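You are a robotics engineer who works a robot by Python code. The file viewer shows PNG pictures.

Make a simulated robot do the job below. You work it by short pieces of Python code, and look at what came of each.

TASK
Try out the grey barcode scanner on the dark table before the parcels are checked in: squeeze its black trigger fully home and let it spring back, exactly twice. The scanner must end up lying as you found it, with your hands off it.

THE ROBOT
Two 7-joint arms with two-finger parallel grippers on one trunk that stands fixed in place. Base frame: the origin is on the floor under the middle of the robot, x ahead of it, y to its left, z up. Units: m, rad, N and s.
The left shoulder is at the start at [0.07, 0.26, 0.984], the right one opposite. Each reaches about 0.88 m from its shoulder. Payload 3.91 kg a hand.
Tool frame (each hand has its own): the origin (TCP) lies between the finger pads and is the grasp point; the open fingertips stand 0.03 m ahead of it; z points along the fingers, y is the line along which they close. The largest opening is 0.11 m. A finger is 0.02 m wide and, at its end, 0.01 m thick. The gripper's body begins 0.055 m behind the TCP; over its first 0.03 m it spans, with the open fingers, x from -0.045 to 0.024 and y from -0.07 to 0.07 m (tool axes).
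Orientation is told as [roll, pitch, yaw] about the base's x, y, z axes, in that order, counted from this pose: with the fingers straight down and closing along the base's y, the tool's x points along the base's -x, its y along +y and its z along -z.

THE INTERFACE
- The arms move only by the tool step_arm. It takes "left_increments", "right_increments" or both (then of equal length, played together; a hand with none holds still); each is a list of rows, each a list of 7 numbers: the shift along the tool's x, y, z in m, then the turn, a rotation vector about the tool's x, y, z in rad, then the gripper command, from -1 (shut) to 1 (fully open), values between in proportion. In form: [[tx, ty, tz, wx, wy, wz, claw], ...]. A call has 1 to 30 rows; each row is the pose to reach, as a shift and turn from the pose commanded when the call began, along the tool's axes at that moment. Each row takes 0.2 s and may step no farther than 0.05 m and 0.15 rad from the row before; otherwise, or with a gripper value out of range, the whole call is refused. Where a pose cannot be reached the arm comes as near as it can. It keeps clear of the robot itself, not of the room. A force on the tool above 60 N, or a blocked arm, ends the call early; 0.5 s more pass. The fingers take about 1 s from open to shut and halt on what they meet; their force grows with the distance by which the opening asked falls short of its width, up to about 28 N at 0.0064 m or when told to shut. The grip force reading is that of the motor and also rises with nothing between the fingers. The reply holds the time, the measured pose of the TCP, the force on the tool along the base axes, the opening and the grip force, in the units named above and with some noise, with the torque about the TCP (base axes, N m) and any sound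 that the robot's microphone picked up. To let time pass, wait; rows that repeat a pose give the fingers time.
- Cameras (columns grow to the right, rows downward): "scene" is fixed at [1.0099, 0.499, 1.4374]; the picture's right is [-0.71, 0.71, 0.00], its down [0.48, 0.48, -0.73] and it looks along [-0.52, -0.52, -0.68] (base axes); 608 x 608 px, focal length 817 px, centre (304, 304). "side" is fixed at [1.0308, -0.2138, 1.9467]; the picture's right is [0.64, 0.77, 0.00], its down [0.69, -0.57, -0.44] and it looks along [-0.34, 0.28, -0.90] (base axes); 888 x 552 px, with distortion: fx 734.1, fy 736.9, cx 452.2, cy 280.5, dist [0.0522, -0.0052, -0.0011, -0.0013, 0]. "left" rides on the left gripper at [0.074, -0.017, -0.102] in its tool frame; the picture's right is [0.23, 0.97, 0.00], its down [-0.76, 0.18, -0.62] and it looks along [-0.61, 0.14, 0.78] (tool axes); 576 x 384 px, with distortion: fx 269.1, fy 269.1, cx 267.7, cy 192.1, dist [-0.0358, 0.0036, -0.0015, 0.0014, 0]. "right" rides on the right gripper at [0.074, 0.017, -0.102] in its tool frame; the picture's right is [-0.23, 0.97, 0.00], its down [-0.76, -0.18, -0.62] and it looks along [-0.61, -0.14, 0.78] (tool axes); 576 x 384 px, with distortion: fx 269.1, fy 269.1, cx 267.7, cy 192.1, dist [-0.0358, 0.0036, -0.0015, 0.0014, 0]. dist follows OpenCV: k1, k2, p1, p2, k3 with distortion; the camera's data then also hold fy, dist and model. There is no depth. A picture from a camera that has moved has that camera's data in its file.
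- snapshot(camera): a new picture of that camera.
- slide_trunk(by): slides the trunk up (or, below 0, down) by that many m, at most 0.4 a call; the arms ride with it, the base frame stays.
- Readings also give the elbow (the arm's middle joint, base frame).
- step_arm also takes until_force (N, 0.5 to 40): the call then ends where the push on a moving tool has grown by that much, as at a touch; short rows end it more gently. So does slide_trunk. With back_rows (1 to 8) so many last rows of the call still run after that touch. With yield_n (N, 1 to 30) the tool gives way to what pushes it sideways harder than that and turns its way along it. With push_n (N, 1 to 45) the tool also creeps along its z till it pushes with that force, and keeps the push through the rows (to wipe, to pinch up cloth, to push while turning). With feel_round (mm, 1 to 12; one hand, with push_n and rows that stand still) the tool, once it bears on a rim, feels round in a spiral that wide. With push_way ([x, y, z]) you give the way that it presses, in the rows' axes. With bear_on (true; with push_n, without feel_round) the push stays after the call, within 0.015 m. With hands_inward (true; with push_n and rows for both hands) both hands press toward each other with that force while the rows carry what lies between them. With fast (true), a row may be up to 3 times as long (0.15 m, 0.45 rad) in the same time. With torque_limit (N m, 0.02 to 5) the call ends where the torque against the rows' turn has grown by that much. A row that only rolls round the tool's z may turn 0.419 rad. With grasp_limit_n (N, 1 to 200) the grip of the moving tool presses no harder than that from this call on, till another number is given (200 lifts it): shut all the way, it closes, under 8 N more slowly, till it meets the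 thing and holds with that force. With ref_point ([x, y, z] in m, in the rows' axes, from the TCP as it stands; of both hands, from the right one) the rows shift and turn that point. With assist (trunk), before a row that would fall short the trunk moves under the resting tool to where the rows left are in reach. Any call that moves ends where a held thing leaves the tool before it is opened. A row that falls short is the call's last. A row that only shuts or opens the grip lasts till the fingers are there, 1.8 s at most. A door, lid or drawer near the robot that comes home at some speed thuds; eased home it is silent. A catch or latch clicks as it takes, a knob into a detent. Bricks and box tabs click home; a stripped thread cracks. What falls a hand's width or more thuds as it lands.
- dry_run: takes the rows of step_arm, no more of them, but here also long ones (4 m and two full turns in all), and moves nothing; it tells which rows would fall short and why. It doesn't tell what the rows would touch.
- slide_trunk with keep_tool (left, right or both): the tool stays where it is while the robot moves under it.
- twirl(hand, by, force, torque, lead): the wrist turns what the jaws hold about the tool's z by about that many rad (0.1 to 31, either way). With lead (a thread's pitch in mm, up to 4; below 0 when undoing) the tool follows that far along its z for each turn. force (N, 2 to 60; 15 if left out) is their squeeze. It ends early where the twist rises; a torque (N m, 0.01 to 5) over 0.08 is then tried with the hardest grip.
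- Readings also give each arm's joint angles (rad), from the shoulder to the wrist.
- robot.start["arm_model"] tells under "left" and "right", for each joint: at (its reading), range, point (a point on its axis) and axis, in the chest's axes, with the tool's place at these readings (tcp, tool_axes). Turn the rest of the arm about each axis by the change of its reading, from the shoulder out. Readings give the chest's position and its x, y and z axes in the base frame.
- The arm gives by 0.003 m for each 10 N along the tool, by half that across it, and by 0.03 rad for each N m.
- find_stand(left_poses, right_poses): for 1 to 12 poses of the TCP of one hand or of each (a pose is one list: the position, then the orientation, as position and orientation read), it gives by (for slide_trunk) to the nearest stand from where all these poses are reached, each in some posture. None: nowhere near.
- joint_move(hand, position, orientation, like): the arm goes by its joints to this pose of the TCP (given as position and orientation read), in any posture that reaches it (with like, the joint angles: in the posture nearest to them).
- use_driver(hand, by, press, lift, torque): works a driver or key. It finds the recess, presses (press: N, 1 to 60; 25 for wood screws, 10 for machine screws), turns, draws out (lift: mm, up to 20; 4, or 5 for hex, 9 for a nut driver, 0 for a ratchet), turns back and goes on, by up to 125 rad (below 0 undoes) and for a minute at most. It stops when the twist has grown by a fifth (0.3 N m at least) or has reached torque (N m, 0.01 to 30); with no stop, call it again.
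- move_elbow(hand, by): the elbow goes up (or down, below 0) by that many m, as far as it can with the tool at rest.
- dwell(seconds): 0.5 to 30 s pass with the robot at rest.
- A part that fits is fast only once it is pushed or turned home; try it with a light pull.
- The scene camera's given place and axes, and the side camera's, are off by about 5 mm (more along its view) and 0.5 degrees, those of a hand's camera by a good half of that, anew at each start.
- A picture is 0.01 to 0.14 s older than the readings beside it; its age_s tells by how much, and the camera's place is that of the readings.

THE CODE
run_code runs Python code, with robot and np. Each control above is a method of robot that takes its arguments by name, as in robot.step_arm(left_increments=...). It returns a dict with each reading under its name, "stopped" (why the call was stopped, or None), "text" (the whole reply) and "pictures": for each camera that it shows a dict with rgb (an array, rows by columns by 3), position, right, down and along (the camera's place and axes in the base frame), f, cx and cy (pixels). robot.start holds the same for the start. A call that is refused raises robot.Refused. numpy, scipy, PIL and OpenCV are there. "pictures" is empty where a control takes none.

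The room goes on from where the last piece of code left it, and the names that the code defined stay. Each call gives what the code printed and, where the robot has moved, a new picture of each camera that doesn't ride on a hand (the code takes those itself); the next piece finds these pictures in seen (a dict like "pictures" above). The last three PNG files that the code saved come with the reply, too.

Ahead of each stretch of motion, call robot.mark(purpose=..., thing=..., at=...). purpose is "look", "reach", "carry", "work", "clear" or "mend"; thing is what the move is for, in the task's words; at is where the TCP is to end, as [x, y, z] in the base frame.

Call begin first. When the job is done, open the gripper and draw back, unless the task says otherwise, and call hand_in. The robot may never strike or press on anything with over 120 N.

Request:
begin()

```text
The code runs in /workdir/runs/start0.
time: 0.0
left_position: [0.5718, 0.3137, 1.039]
left_orientation: [0.001, -0.001, 0.001]
left_ft_force: [0.6, -0.4, 1.0]
left_ft_torque: [0.04, -0.03, 0.04]
left_width: 0.1098
left_gripper_force: 0.1
left_joint angles: [2.471, 0.264, -2.512, 1.173, -1.459, 1.007, 2.101]
left_elbow: [0.3202, 0.3433, 1.2579]
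right_position: [0.5883, -0.2329, 0.9362]
right_orientation: [0.001, 0.002, 0.0]
right_ft_force: [0.3, -0.2, -0.3]
right_ft_torque: [0.02, -0.02, -0.01]
right_width: 0.1101
right_gripper_force: 0.1
right_joint angles: [2.21, 0.325, -2.087, 1.326, -1.459, 0.649, 2.449]
right_elbow: [0.3742, -0.3574, 1.1892]
trunk travel left (down, up): [-0.494, 0.446]
chest position: [0.0005, 0.0003, 0.9828]
chest axes: [[1.0, -0.0002, -0.0002], [0.0002, 1.0, 0.0], [0.0002, 0.0, 1.0]]
at 0 s; pictures: scene, side
```

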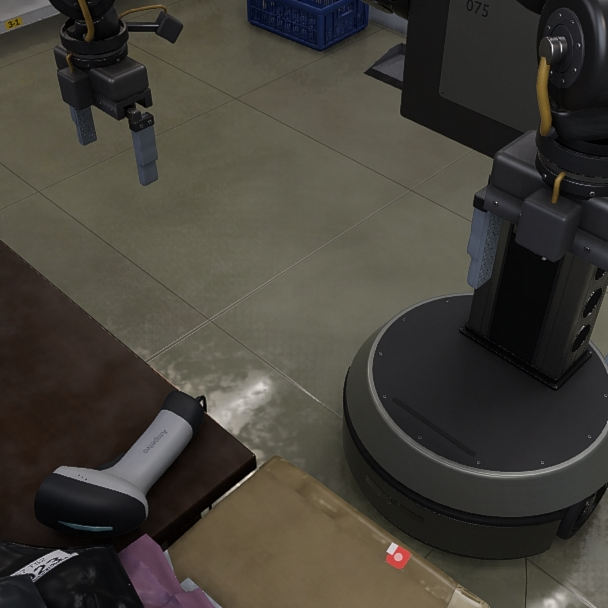

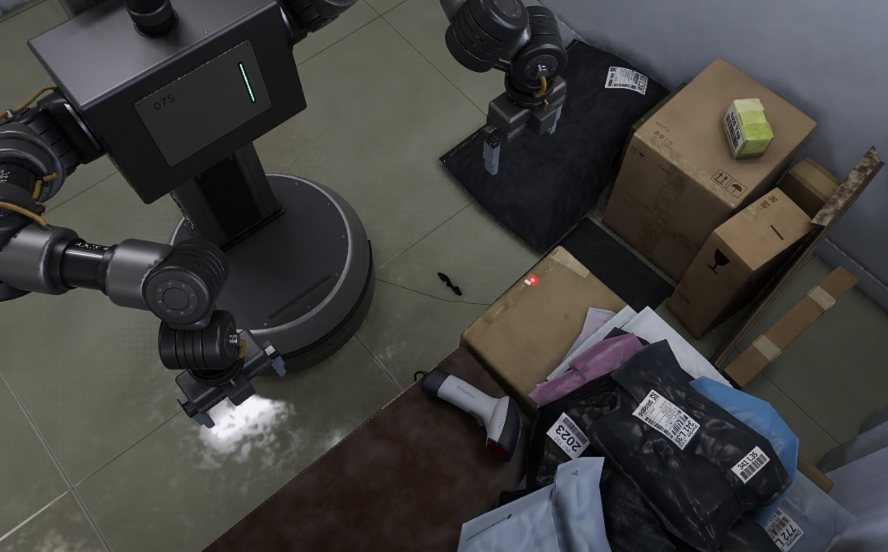

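```python
from PIL import Image
import cv2
print(robot.start.keys())
P=robot.start['pictures']
for k,v in P.items():
    print(k,{a:(b if a!='rgb' else b.shape) for a,b in v.items()})
def crop(p,box,s,name):
    im=Image.fromarray(np.asarray(p['rgb']).astype(np.uint8)).crop(box)
    im=im.resize((im.width*s,im.height*s),Image.BICUBIC); im.save(name); return im
crop(P['scene'],(10,370,250,570),4,'a.png')
crop(P['side'],(395,340,555,480),6,'b.png')
print(robot.start['arm_model'])
```

```text
dict_keys(['stopped', 'text', 'time', 'left_position', 'left_orientation', 'left_ft_force', 'left_ft_torque', 'left_width', 'left_gripper_force', 'left_joint angles', 'left_elbow', 'right_position', 'right_orientation', 'right_ft_force', 'right_ft_torque', 'right_width', 'right_gripper_force', 'right_joint angles', 'right_elbow', 'trunk travel left (down, up)', 'chest position', 'chest axes', 'pictures', 'arm_model'])
scene {'position': array([1.0099, 0.499 , 1.4374]), 'right': array([-0.7051,  0.7091,  0.    ]), 'down': array([ 0.4826,  0.4799, -0.7327]), 'along': array([-0.5195, -0.5166, -0.6806]), 'f': 817.1, 'cx': 304.0, 'cy': 304.0, 'age_s': 0.11, 'rgb': (608, 608, 3)}
right {'position': array([ 0.5151, -0.2163,  1.038 ]), 'right': array([ 2.278e-01,  9.737e-01, -3.000e-04]), 'down': array([ 0.7612, -0.1779,  0.6236]), 'along': array([ 0.6071, -0.1422, -0.7817]), 'f': 269.1, 'cx': 267.7, 'cy': 192.1, 'fy': 269.1, 'dist': array([-0.0358,  0.0036, -0.0015,  0.0014,  0.    ]), 'model': 'radial', 'age_s': 0.107, 'rgb': (384, 576, 3)}
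left {'position': array([0.4967, 0.2968, 1.142 ]), 'right': array([-2.270e-01,  9.739e-01, -2.000e-04]), 'down': array([0.7622, 0.1778, 0.6225]), 'along': array([ 0.6062,  0.1412, -0.7826]), 'f': 269.1, 'cx': 267.7, 'cy': 192.1, 'fy': 269.1, 'dist': array([-0.0358,  0.0036, -0.0015,  0.0014,  0.    ]), 'model': 'radial', 'age_s': 0.111, 'rgb': (384, 576, 3)}
side {'position': array([ 1.0308, -0.2138,  1.9467]), 'right': array([0.6386, 0.7695, 0.    ]), 'down': array([ 0.6892, -0.572 , -0.4448]), 'along': array([-0.3423,  0.284 , -0.8957]), 'f': 734.1, 'cx': 452.2, 'cy': 280.5, 'fy': 736.9, 'dist': array([ 0.0522, -0.0052, -0.0011, -0.0013,  0.    ]), 'model': 'radial', 'age_s': 0.103, 'rgb': (552, 888, 3)}
{'left': {'at': [2.47086, 0.26389, -2.51223, 1.17286, -1.45997, 1.00723, 2.1019], 'range': [[-1.15192, 2.96706], [-0.40143, 2.56563], [-2.56563, 2.56563], [0.03491, 2.51327], [-1.46608, 1.46608], [-2.00713, 2.00713], [-3.00197, 3.00197]], 'point': [[0.0698, 0.1878, 0.0001], [0.0698, 0.2601, 0.0001], [0.1379, 0.2897, 0.086], [0.3194, 0.3412, 0.2744], [0.5377, 0.2574, 0.2869], [0.5709, 0.3139, 0.2455], [0.5709, 0.3139, 0.1905]], 'axis': [[0.0, -1.0, 0.0], [-0.7835, 0.0, 0.6214], [-0.5999, -0.2608, -0.7563], [0.3302, 0.7804, -0.531], [-0.2707, -0.4606, -0.8453], [-0.8622, 0.5066, 0.0001], [0.0, 0.0, 1.0]], 'slides': [False, False, False, False, False, False, False], 'tcp': [0.5709, 0.3139, 0.0555], 'tool_axes': [[-1.0, 0.0001, 0.0], [0.0001, 1.0, 0.0], [0.0, 0.0, -1.0]]}, 'right': {'at': [2.20959, 0.32481, -2.08794, 1.3268, -1.45997, 0.64891, 2.4494], 'range': [[-1.15192, 2.96706], [-0.40143, 2.56563], [-2.56563, 2.56563], [0.03491, 2.51327], [-1.46608, 1.46608], [-2.00713, 2.00713], [-3.00197, 3.00197]], 'point': [[0.0698, -0.1878, 0.0001], [0.0698, -0.2602, 0.0001], [0.1562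, -0.2964, 0.0642], [0.3737, -0.3554, 0.2068], [0.5519, -0.2035, 0.2051], [0.588, -0.2334, 0.1433], [0.588, -0.2334, 0.0883]], 'axis': [[0.0, -1.0, 0.0], [0.5964, 0.0, -0.8027], [0.7607, -0.3191, 0.5652], [-0.3918, 0.4686, 0.7918], [0.6132, -0.5086, 0.6044], [0.6384, 0.7697, 0.0], [0.0001, -0.0001, -1.0]], 'slides': [False, False, False, False, False, False, False], 'tcp': [0.588, -0.2334, -0.0467], 'tool_axes': [[-1.0, 0.0002, -0.0001], [0.0002, 1.0, -0.0001], [0.0001, -0.0001, -1.0]]}}
at 0 s; pictures: a.png, b.png
```

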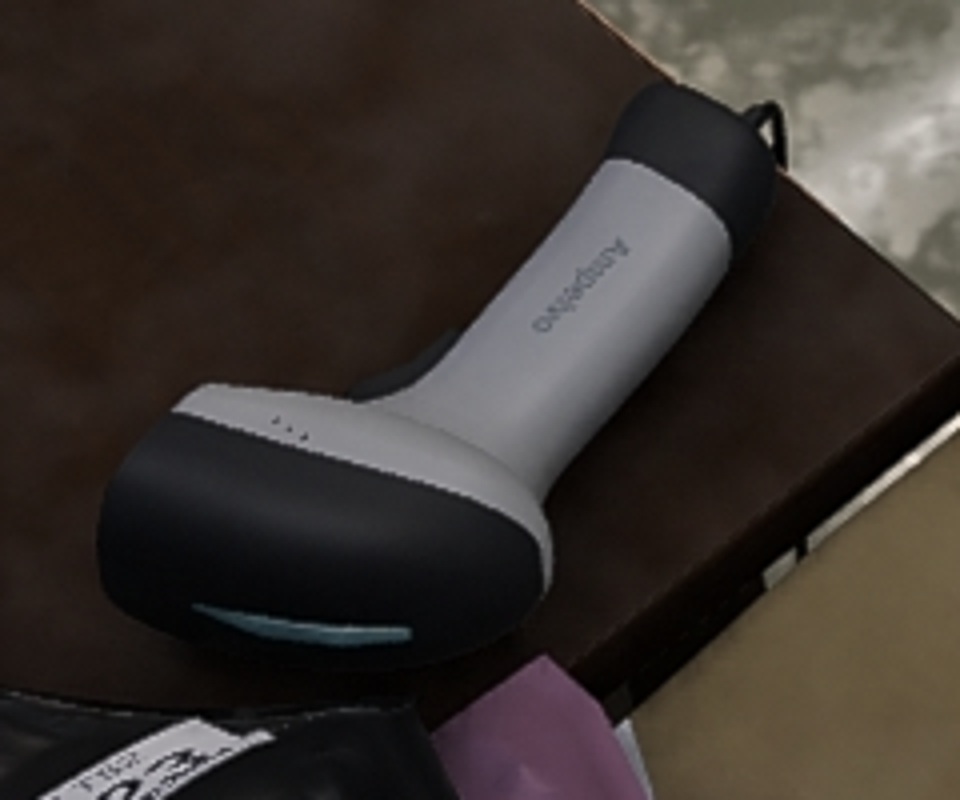

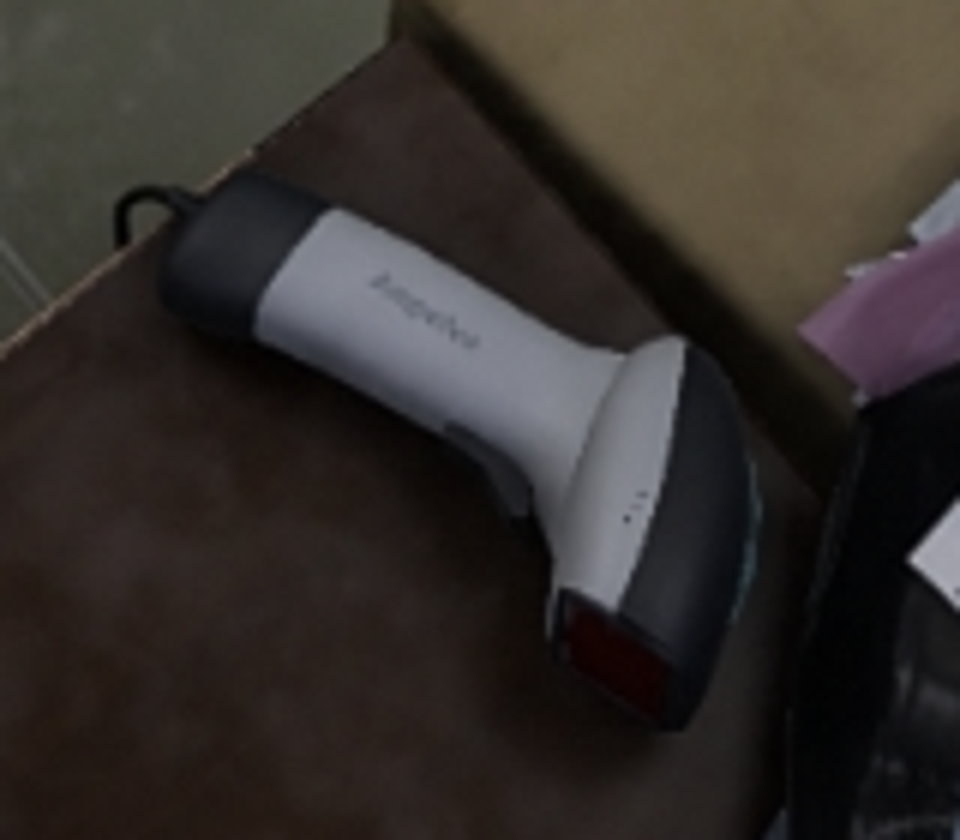

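```python
def K(p): return np.array([[p['f'],0,p['cx']],[0,p.get('fy',p['f']),p['cy']],[0,0,1.]])
def D(p): return np.array(p.get('dist',np.zeros(5)),float)
def Rm(p): return np.array([p['right'],p['down'],p['along']],float)
def ray(p,uv):
    n=cv2.undistortPoints(np.array([[uv]],float),K(p),D(p))[0,0]
    d=Rm(p).T@np.array([n[0],n[1],1]); return np.array(p['position'],float),d/np.linalg.norm(d)
def proj(p,X):
    X=np.atleast_2d(np.array(X,float)); c=(X-p['position'])@Rm(p).T
    return cv2.projectPoints(c,np.zeros(3),np.zeros(3),K(p),D(p))[0][:,0]
def tri(*obs):
    A=np.zeros((3,3));b=np.zeros(3);rs=[ray(p,uv) for p,uv in obs]
    for o,d in rs:
        M=np.eye(3)-np.outer(d,d);A+=M;b+=M@o
    X=np.linalg.solve(A,b)
    return X.round(4),[round(float(np.linalg.norm(np.cross(X-o,d))),4) for o,d in rs]
def onz(p,uv,z):
    o,d=ray(p,uv); return (o+d*(z-o[2])/d[2]).round(4)
sc=lambda x,y:(10+(x+.5)/4-.5,370+(y+.5)/4-.5)
sd=lambda x,y:(395+(x+.5)/6-.5,340+(y+.5)/6-.5)
for n,a,b in [('corner',(255.5,457.5),sd(405,38)),('dots',sc(291,428),sd(636,506)),('textA',sc(621,247),sd(378,281)),('texto',sc(542,325),sd(474,341)),('trig low',sc(457,330),sd(447,430)),('win corner',sc(172,410),sd(620,615)),('red tag',(397.5,556.5),(532,280.5))]:
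    print(n,tri((P['scene'],a),(P['side'],b)))
Image.fromarray(P['right']['rgb']).resize((1152,768),Image.BICUBIC).save('a.png')
Image.fromarray(P['left']['rgb']).resize((1152,768),Image.BICUBIC).save('b.png')
```

```text
corner (array([0.6799, 0.1002, 0.7408]), [0.0005, 0.0005])
dots (array([0.8396, 0.0443, 0.8122]), [0.0009, 0.0009])
textA (array([0.7428, 0.0372, 0.7849]), [0.0009, 0.0009])
texto (array([0.7733, 0.0456, 0.7892]), [0.0006, 0.0006])
trig low (array([0.7857, 0.0258, 0.7805]), [0.0008, 0.0008])
win corner (array([0.8576, 0.022 , 0.8139]), [0.0001, 0.0001])
red tag (array([0.6648, 0.2796, 0.7442]), [0.0004, 0.0004])
at 0 s; pictures: a.png, b.png
```

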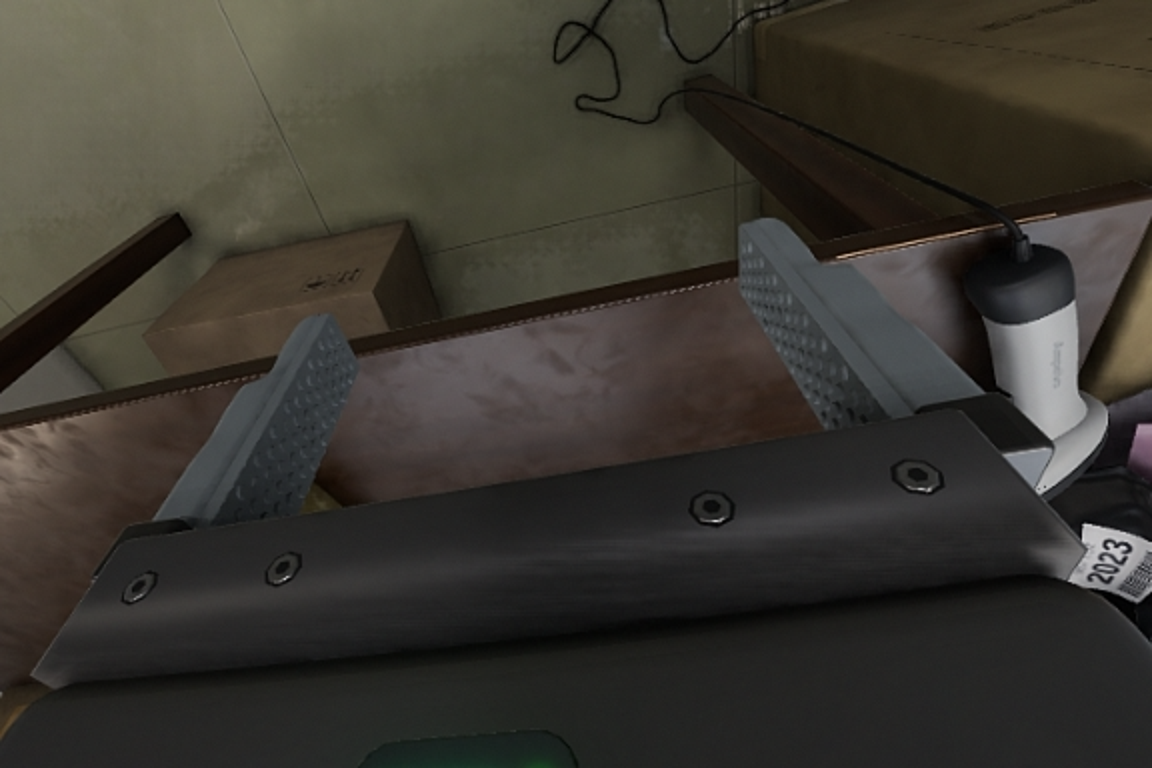

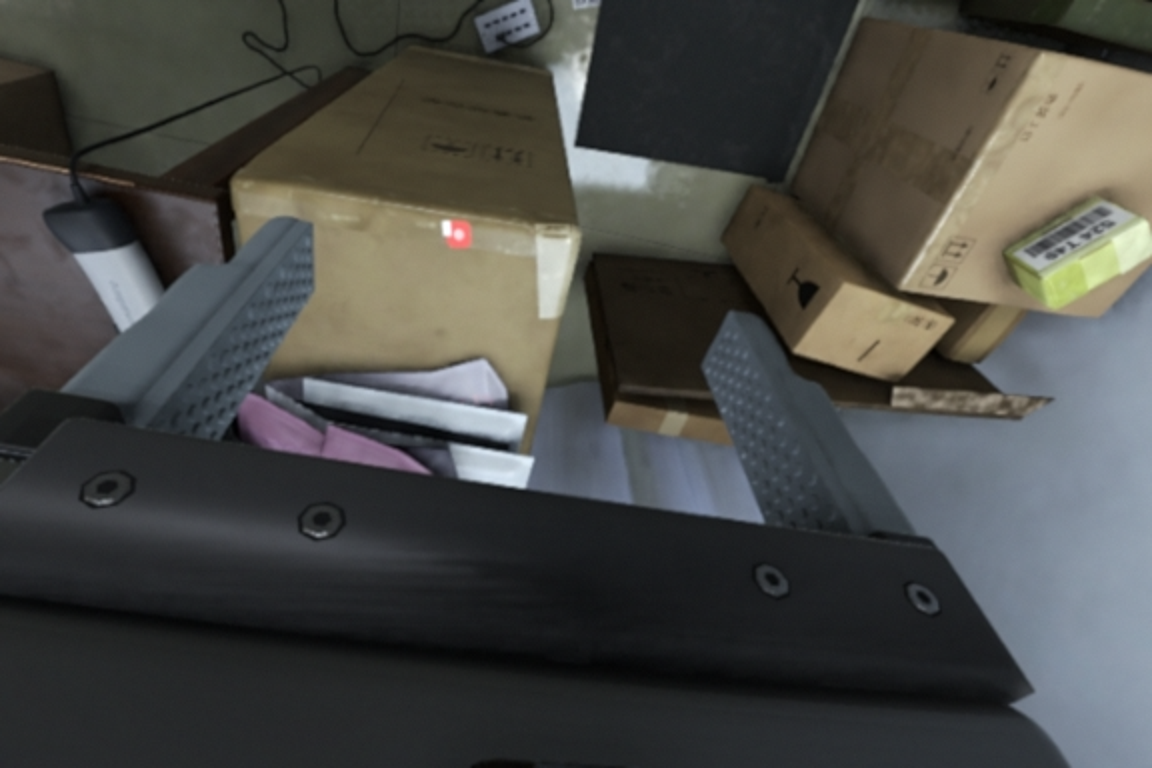

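```python
def plan(p,z,x0=0.66,x1=0.92,y0=-0.06,y1=0.14,res=0.00025,gain=1.5):
    xs=np.arange(x0,x1,res);ys=np.arange(y1,y0,-res)
    XX,YY=np.meshgrid(xs,ys)
    uv=proj(p,np.stack([XX.ravel(),YY.ravel(),np.full(XX.size,z)],1)).reshape(XX.shape+(2,)).astype(np.float32)
    im=cv2.remap(np.asarray(p['rgb']),uv[...,0],uv[...,1],cv2.INTER_CUBIC)
    im=(255*(im/255.)**(1/gain)).astype(np.uint8).copy()
    for x in np.arange(np.ceil(x0/.02)*.02,x1,.02):
        c=int(round((x-x0)/res)); 
        cv2.putText(im,'%.2f'%x,(c-15,12),0,.4,(255,255,0))
        for y in np.arange(np.ceil(y0/.02)*.02,y1,.02):
            r=int(round((y1-y)/res)); cv2.drawMarker(im,(c,r),(0,255,255),cv2.MARKER_CROSS,7)
    for y in np.arange(np.ceil(y0/.02)*.02,y1,.02):
        cv2.putText(im,'%.2f'%y,(0,int(round((y1-y)/res))+4),0,.4,(255,255,0))
    return im
Image.fromarray(plan(P['side'],0.772)).save('a.png')
Image.fromarray(plan(P['scene'],0.772)).save('b.png')
print(tri((P['right'],(1057/2,345/2)),(P['side'],sd(378,281)),(P['scene'],sc(621,247))))
print(tri((P['right'],(1056/2,384/2)),(P['side'],sd(474,341)),(P['scene'],sc(542,325))))
print(tri((P['right'],(1043/2,488/2)),(P['side'],sd(636,506)),(P['scene'],sc(291,428))))
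```

```text
(array([0.7454, 0.0371, 0.7892]), [0.0032, 0.0024, 0.0026])
(array([0.7751, 0.045 , 0.7919]), [0.0029, 0.0018, 0.002])
(array([0.8416, 0.0435, 0.8161]), [0.0038, 0.0022, 0.003])
at 0 s; pictures: a.png, b.png
```

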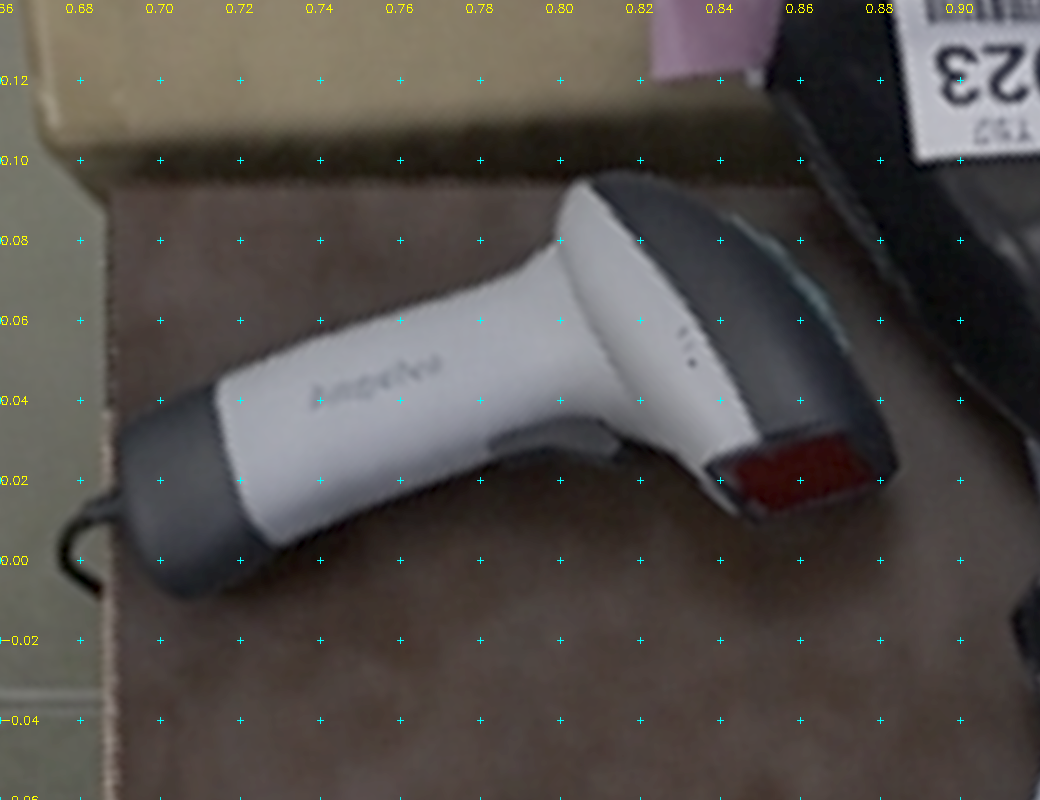

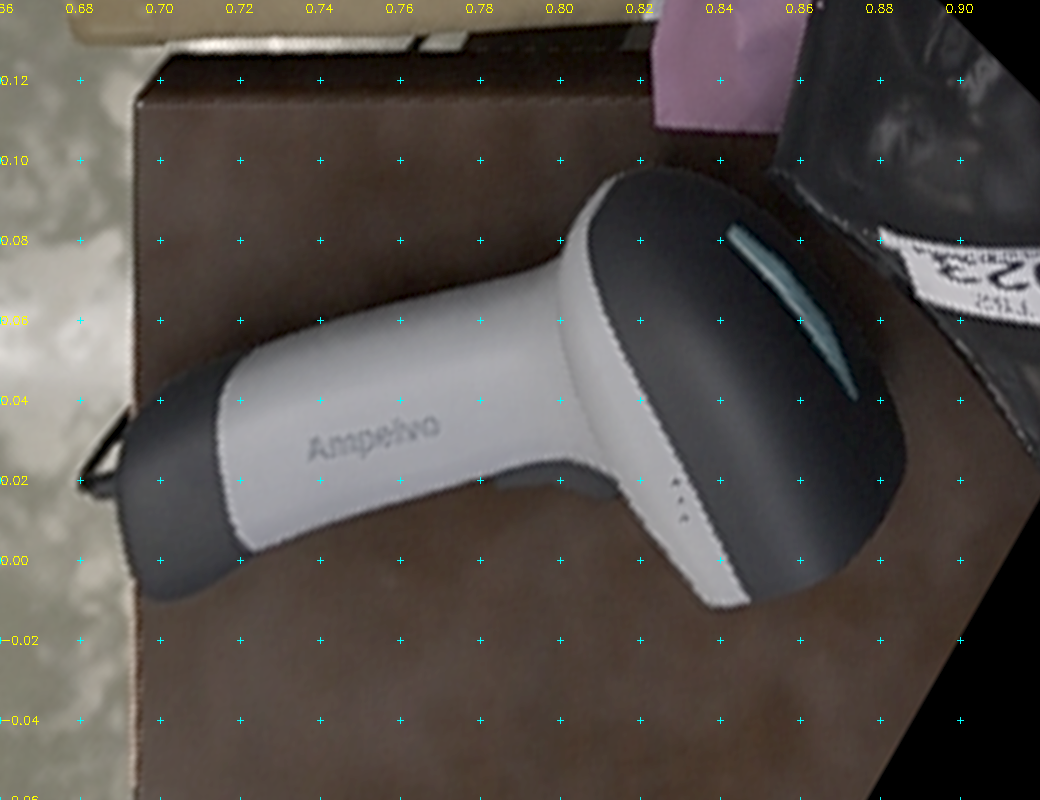

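```python
from scipy.spatial.transform import Rotation as Rot
R0=np.diag([-1.,1,-1])
def Rtool(o): return Rot.from_euler('xyz',o).as_matrix()@R0
def row(p0,o0,p,o,g):
    A=Rtool(o0);B=Rtool(o)
    return list(A.T@(np.array(p)-np.array(p0)))+list(Rot.from_matrix(A.T@B).as_rotvec())+[g]
S=robot.start
yaw=np.radians(16)
for h in ['right','left']:
    p0,o0=S[h+'_position'],S[h+'_orientation']
    rows=[row(p0,o0,[0.788,0.046,z],[0,0,yaw],0.5) for z in (0.88,0.83,0.785)]
    print(h,robot.dry_run(**{h+'_increments':rows})['text'])
    print(robot.find_stand(**{h+'_poses':[[0.788,0.046,z,0,0,yaw] for z in (0.88,0.785)]})['text'])
crop(P['scene'],(0,500,260,608),4,'a.png')
crop(P['side'],(480,330,660,520),5,'b.png')
```

```text
right right hand would fall short: row 1, 2, 3 (row 1: joint 3 at its end (1 is at the shoulder); short by 0.211 m and 0.175 rad; no clear posture reaches the last pose from here; with assist the robot looks for a place from which the rows are in reach)
by: None
left left hand would fall short: row 1, 2, 3 (row 1: joint 3, 5 at its end (1 is at the shoulder); short by 0.259 m and 0.192 rad; no clear posture reaches the last pose from here; with assist the robot looks for a place from which the rows are in reach)
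by: None
at 0 s; pictures: scene, side, a.png, b.png
```

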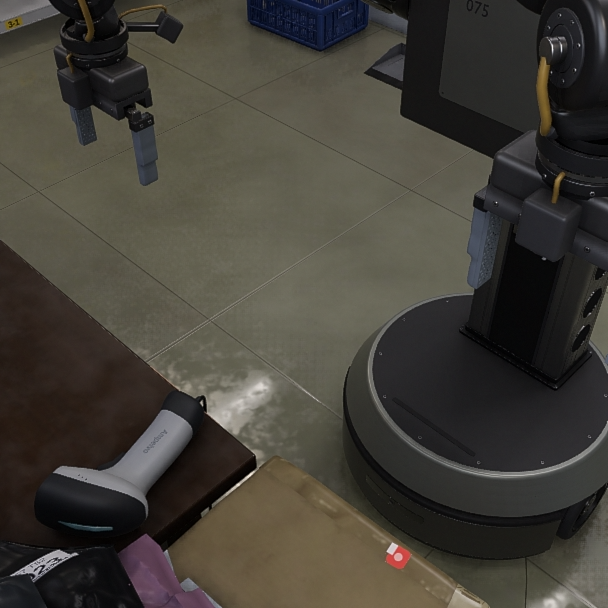

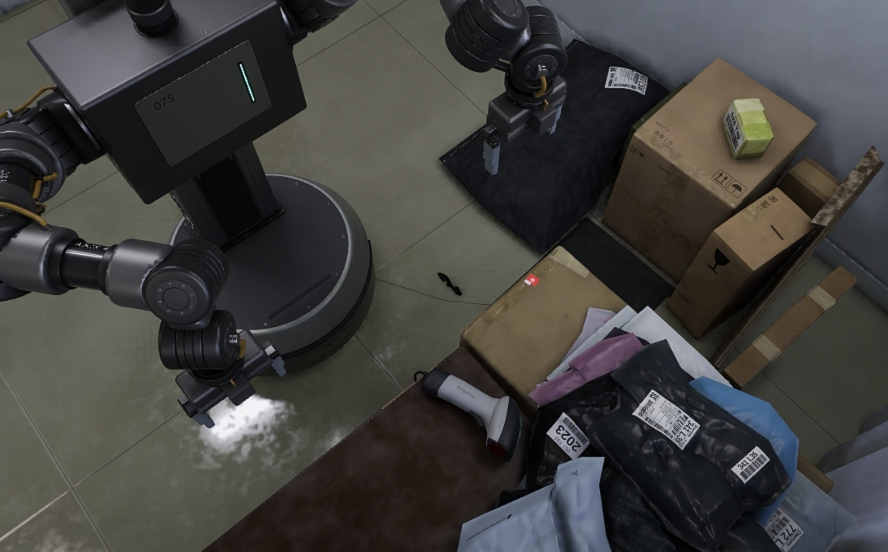

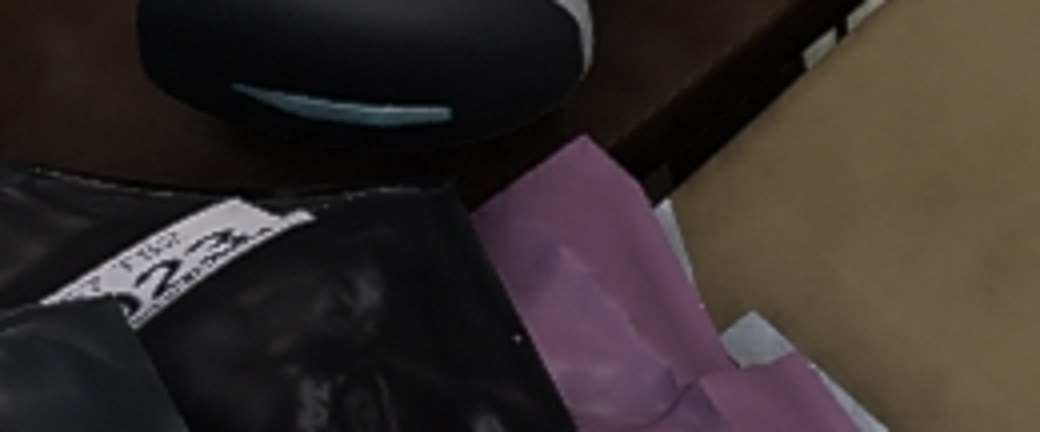

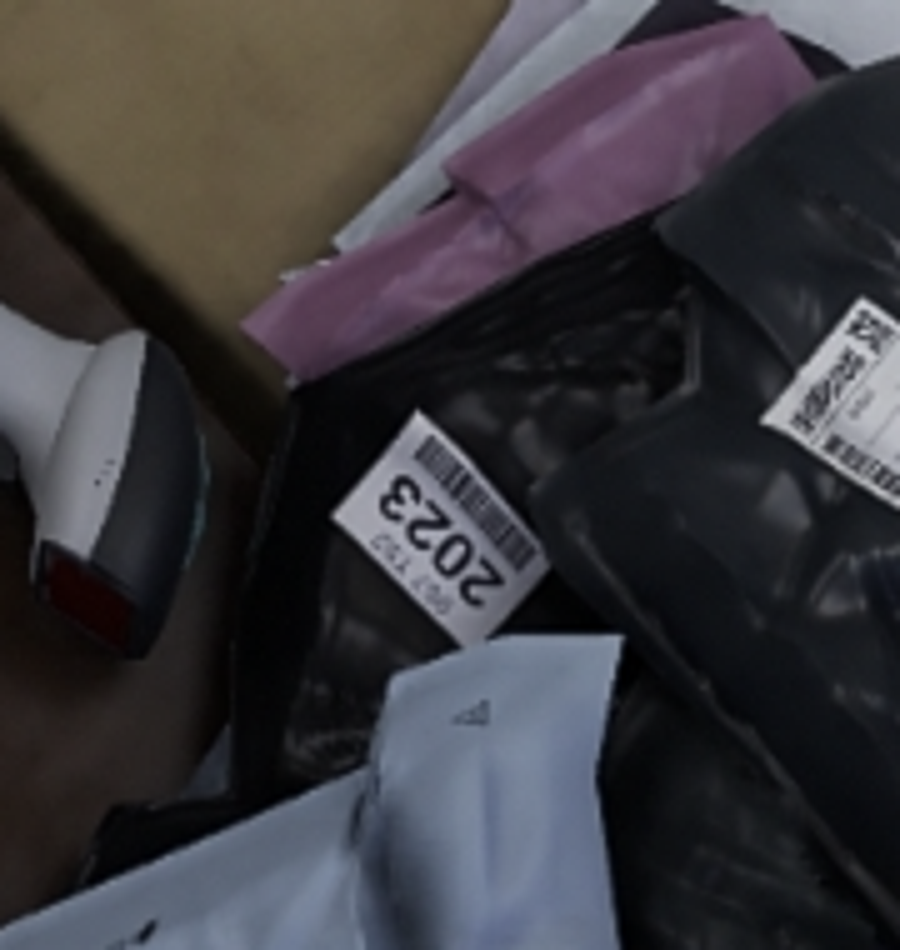

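```python
for h in ['right','left']:
  for pit in (20,30,40,45,50,55,60,70):
    o=[0,-np.radians(pit),yaw]
    z=Rtool(o)[:,2]
    tip=np.array([0.792,0.047,0.768])
    p=tip-0.02*z
    r=robot.find_stand(**{h+'_poses':[list(p)+o]})['text']
    p0,o0=S[h+'_position'],S[h+'_orientation']
    d=robot.dry_run(**{h+'_increments':[row(p0,o0,p-0.1*z,o,.5),row(p0,o0,p,o,.5)]})['text']
    print(h,pit,p.round(3),r,'|',d)
```

```text
right 20 [0.785 0.045 0.787] by: None | right hand would fall short: row 1, 2 (row 1: joint 2, 3 at its end (1 is at the shoulder); short by 0.044 m and 0.07 rad; no clear posture reaches the last pose from here; it does with the tool turned by [0.14, -0.506, 0.0] rad about the base axes; with assist the robot looks for a place from which the rows are in reach)
right 30 [0.782 0.044 0.785] by: None | right hand would fall short: row 2 (row 2: joint 2, 3 at its end (1 is at the shoulder); short by 0.012 m and 0.0 rad; another posture of the arm reaches the last pose; with assist the robot looks for a place from which the rows are in reach)
right 40 [0.78  0.043 0.783] by: 0.0 | every row is in reach
right 45 [0.778 0.043 0.782] by: 0.0 | every row is in reach
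right 50 [0.777 0.043 0.781] by: 0.0 | every row is in reach
right 55 [0.776 0.042 0.779] by: -0.1 | every row is in reach
right 60 [0.775 0.042 0.778] by: -0.1 | every row is in reach
right 70 [0.774 0.042 0.775] by: -0.1 | every row is in reach
left 20 [0.785 0.045 0.787] by: None | left hand would fall short: row 1, 2 (row 1: joint 3 at its end (1 is at the shoulder); short by 0.047 m and 0.052 rad; no clear posture reaches the last pose from here; it does with the tool turned by [0.14, -0.506, 0.0] rad about the base axes; with assist the robot looks for a place from which the rows are in reach)
left 30 [0.782 0.044 0.785] by: None | left hand would fall short: row 2 (row 2: joint 2, 3 at its end (1 is at the shoulder); short by 0.019 m and 0.0 rad; another posture of the arm reaches the last pose; with assist the robot looks for a place from which the rows are in reach)
left 40 [0.78  0.043 0.783] by: 0.0 | every row is in reach
left 45 [0.778 0.043 0.782] by: 0.0 | every row is in reach
left 50 [0.777 0.043 0.781] by: 0.0 | left hand would fall short: row 1 (row 1: joint 5, 7 at its end (1 is at the shoulder); short by 0.105 m and 0.262 rad; another posture of the arm reaches the last pose; with assist the robot looks for a place from which the rows are in reach)
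left 55 [0.776 0.042 0.779] by: -0.1 | left hand would fall short: row 1, 2 (row 1: joint 5, 7 at its end (1 is at the shoulder); short by 0.141 m and 0.367 rad; another posture of the arm reaches the last pose; with assist the robot looks for a place from which the rows are in reach)
left 60 [0.775 0.042 0.778] by: -0.1 | left hand would fall short: row 1, 2 (row 1: joint 5, 7 at its end (1 is at the shoulder); short by 0.165 m and 0.471 rad; another posture of the arm reaches the last pose; with assist the robot looks for a place from which the rows are in reach)
left 70 [0.774 0.042 0.775] by: -0.1 | left hand would fall short: row 1, 2 (row 1: joint 5, 7 at its end (1 is at the shoulder); short by 0.201 m and 0.646 rad; another posture of the arm reaches the last pose; with assist the robot looks for a place from which the rows are in reach)
at 0 s; pictures: scene, side
```

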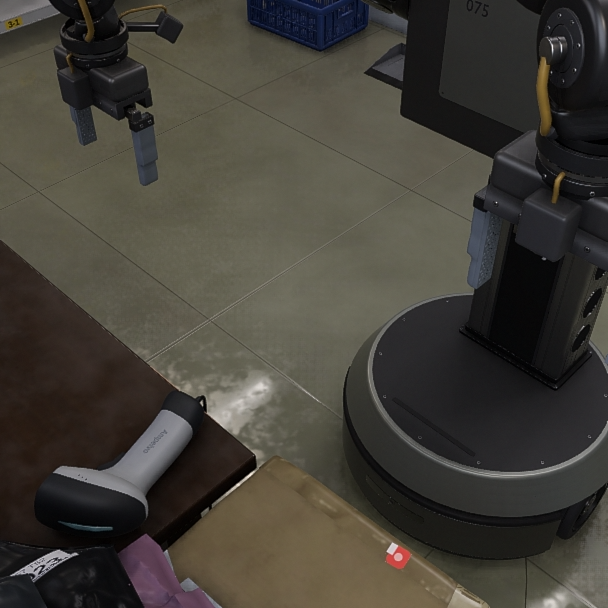

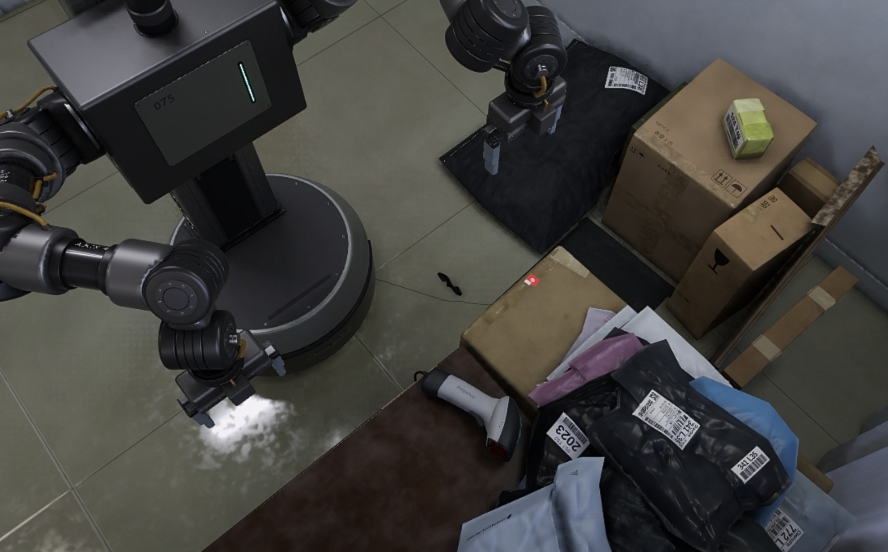

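```python
from scipy.spatial.transform import Slerp
u=np.array([np.cos(yaw),np.sin(yaw),0]); nn=np.array([-np.sin(yaw),np.cos(yaw),0]); ez=np.array([0,0,1.])
def stz(s,t,z): return s*u+t*nn+z*ez
def tostz(X): X=np.array(X); return np.array([X@u,X@nn,X[2]]).round(4)
cmd={'p':np.array(S['right_position']),'o':np.array([0.,0,0]),'g':1.0}
def gw(w): return 2*w/0.11-1
def path(p1,o1,g1,n,ctrl=None):
    p0,o0,g0=cmd['p'],cmd['o'],cmd['g']
    sl=Slerp([0,1],Rot.from_euler('xyz',[o0,o1])); rows=[]
    for i in range(1,n+1):
        a=i/n; a=a*a*(3-2*a)
        p=(1-a)*p0+a*np.array(p1) if ctrl is None else (1-a)**2*p0+2*a*(1-a)*np.array(ctrl)+a*a*np.array(p1)
        rows.append([float(v) for v in row(p0,o0,p,sl(a).as_euler('xyz'),g0+(g1-g0)*a)])
    return rows
for pit in (34,36,38,40):
    o=np.array([0,-np.radians(pit),yaw]); z=Rtool(o)[:,2]
    G=stz(0.759,-0.174,0.785); pre=G-0.04*z+0.035*ez
    rows=path(pre,o,gw(0.082),13,ctrl=pre+np.array([-0.04,-0.06,0.05]))
    rows+=[row(cmd['p'],cmd['o'],q,o,0.5) for q in ((pre+G)/2,G,G+0.012*u-0.004*ez)]
    print(pit,pre.round(3),robot.dry_run(right_increments=rows)['text'])
```

```text
34 [0.756 0.036 0.853] every row is in reach
36 [0.755 0.035 0.852] every row is in reach
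38 [0.754 0.035 0.852] every row is in reach
40 [0.753 0.035 0.851] every row is in reach
at 0 s; pictures: scene, side
```

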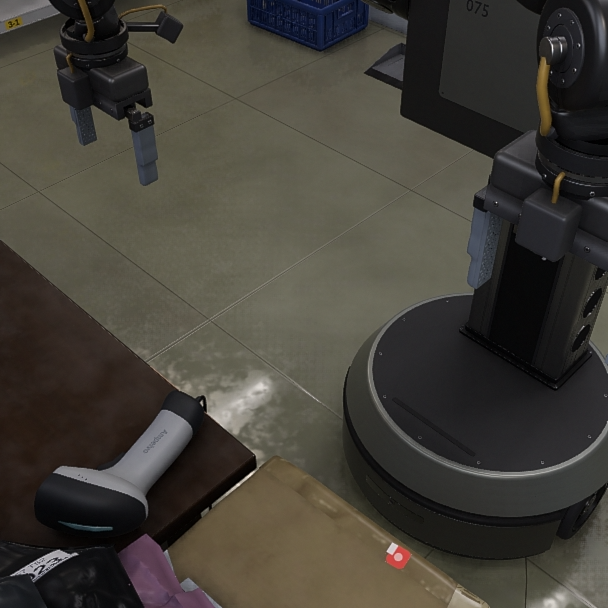

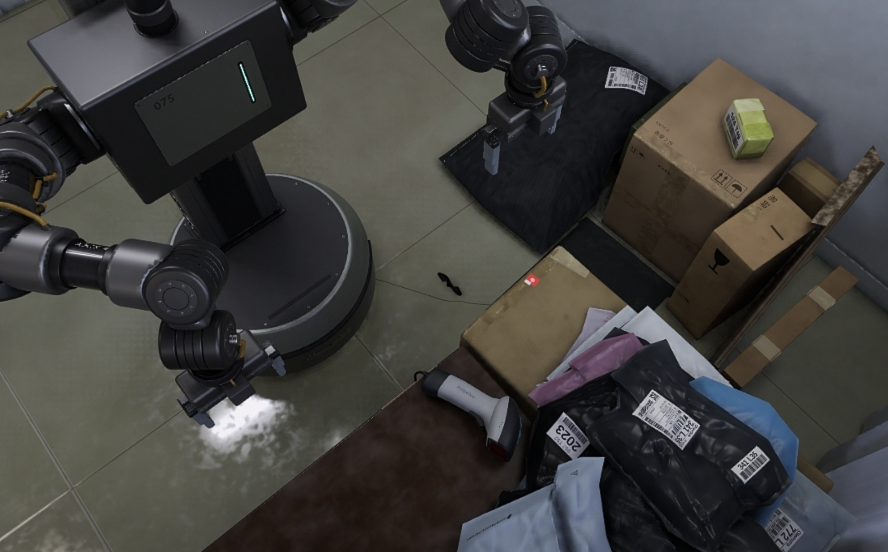

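```python
def snap(c,n=1):
    ps=[robot.snapshot(camera=c)['pictures'][c] for _ in range(n)]
    p=dict(ps[-1]); p['rgb']=np.mean([q['rgb'] for q in ps],0).round().astype(np.uint8); return p
ref={c:snap(c,4) for c in ('scene','side')}
def go(p1,o1,g1,n,ctrl=None,**kw):
    r=robot.step_arm(right_increments=path(p1,o1,g1,n,ctrl),**kw)
    cmd.update(p=np.array(p1,float),o=np.array(o1,float),g=g1)
    if r['stopped']: cmd.update(p=np.array(r['right_position']),o=np.array(r['right_orientation']))
    print(r['text']); return r
O=np.array([0,-np.radians(36),yaw]); tz=Rtool(O)[:,2]
G=stz(0.759,-0.174,0.785); pre=G-0.04*tz+0.035*ez
robot.mark(purpose='reach',thing='barcode scanner trigger',at=[float(v) for v in G])
r=go(pre,O,gw(0.082),13,ctrl=pre+np.array([-0.04,-0.06,0.05]))
A={c:snap(c,4) for c in ('right','scene','side')}
def bright(p,g=1.5):
    q=dict(p); q['rgb']=(255*(p['rgb']/255.)**(1/g)).astype(np.uint8); return q
crop(bright(A['right']),(0,0,576,384),2,'a.png')
```

```text
time: 3.5
left_position: [0.572, 0.3139, 1.0387]
left_orientation: [0.001, -0.001, 0.001]
left_ft_force: [0.4, 0.4, 0.6]
left_ft_torque: [0.02, -0.02, 0.01]
left_width: 0.1098
left_gripper_force: 0.1
left_joint angles: [2.47, 0.262, -2.515, 1.169, -1.461, 1.011, 2.098]
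left_elbow: [0.32, 0.3397, 1.2553]
right_position: [0.7536, 0.0347, 0.8528]
right_orientation: [-0.004, -0.629, 0.278]
right_ft_force: [0.4, -0.7, 0.0]
right_ft_torque: [0.03, -0.01, -0.01]
right_width: 0.0822
right_gripper_force: 0.0
right_joint angles: [1.892, -0.195, -2.103, 0.801, -0.888, 0.175, 2.466]
right_elbow: [0.4222, -0.1612, 1.0833]
right joints allow a turn about the tool's z of: [3.142, -5.76]
trunk travel left (down, up): [-0.494, 0.446]
chest position: [-0.0004, -0.0006, 0.9837]
chest axes: [[1.0, 0.0, -0.0002], [0.0, 1.0, -0.0002], [0.0002, 0.0002, 1.0]]
at 3 s; pictures: scene, side, a.png
```

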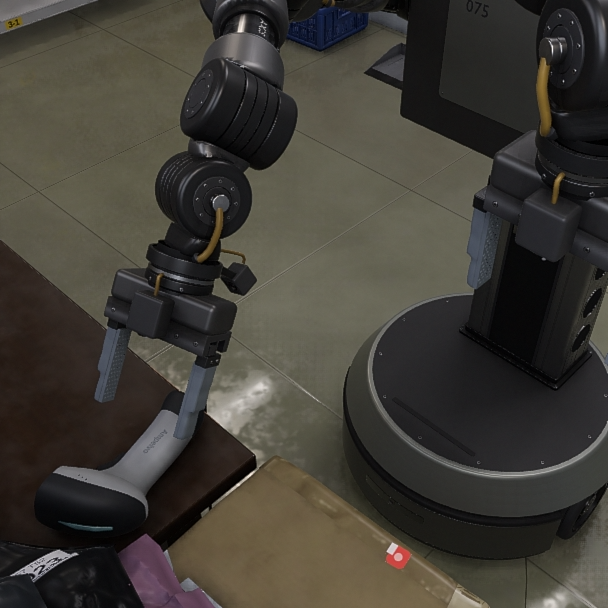

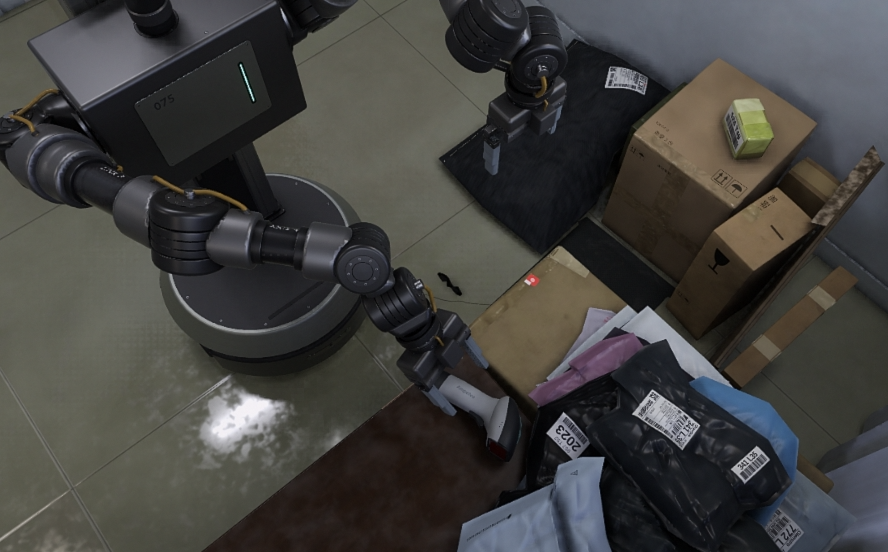

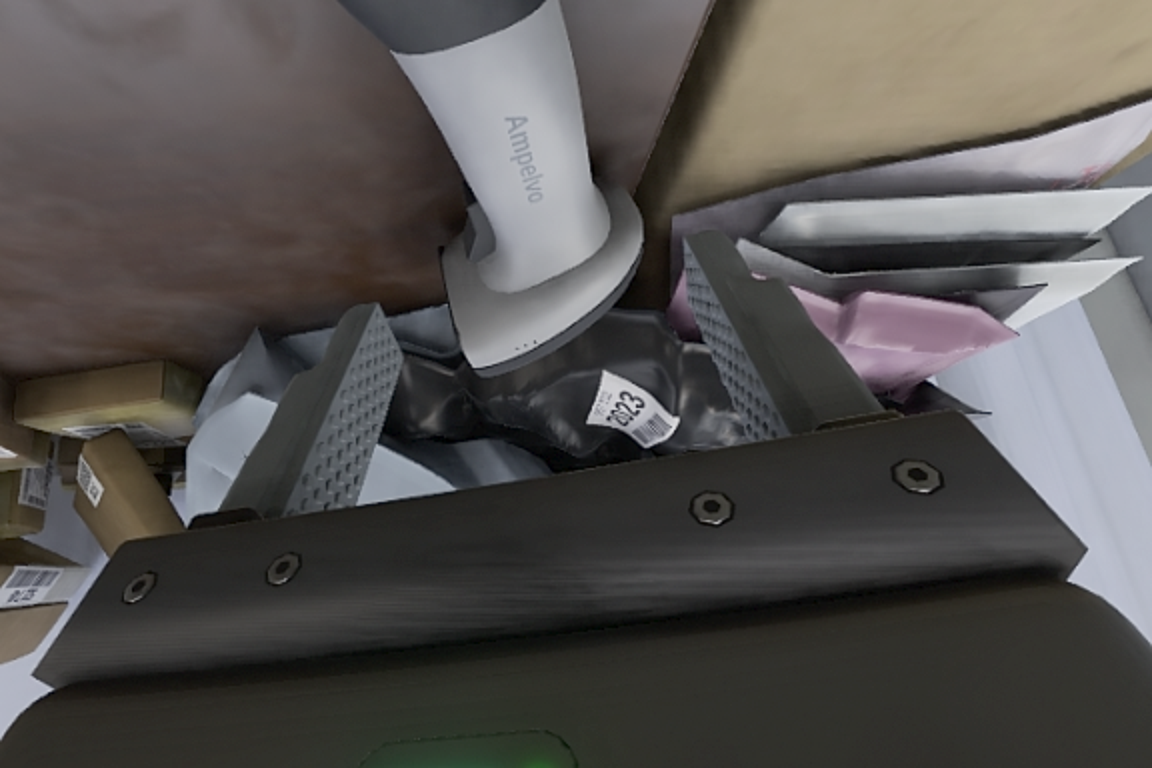

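```python
def fingers(p,o,w):
    R=Rtool(o);L=[]
    for sg in (-1,1):
        c=[np.array(p)+R@np.array([x,sg*(w/2+y),z]) for z in (0.03,0.0) for x,y in ((-.01,0),(.01,0),(.01,.01),(-.01,.01))]
        L+=[(c[i],c[j]) for i,j in ((0,1),(1,2),(2,3),(3,0),(0,4),(1,5),(2,6),(3,7))]
    return L
def view(p,box,s,lines=(),pts=(),g=1.6,name='a.png'):
    im=np.array(Image.fromarray(bright(p,g)['rgb']).crop(box).resize(((box[2]-box[0])*s,(box[3]-box[1])*s),Image.BICUBIC))
    f=lambda X:tuple(int(round(v)) for v in (proj(p,X)[0]-box[:2]+.5)*s-.5)
    for a,b in lines: cv2.line(im,f(a),f(b),(255,255,0),1,cv2.LINE_AA)
    for i,X in enumerate(pts):
        cv2.drawMarker(im,f(X),(255,0,0),cv2.MARKER_CROSS,9); cv2.putText(im,str(i),f(X),0,.5,(255,0,0))
    Image.fromarray(im).save(name)
L=fingers(r['right_position'],r['right_orientation'],r['right_width'])
view(A['right'],(170,40,390,200),5,L,name='a.png')
view(A['scene'],(70,370,220,520),7,L,name='b.png')
view(A['side'],(415,340,535,460),8,L,name='c.png')
```

```text
at 3 s; pictures: a.png, b.png, c.png
```

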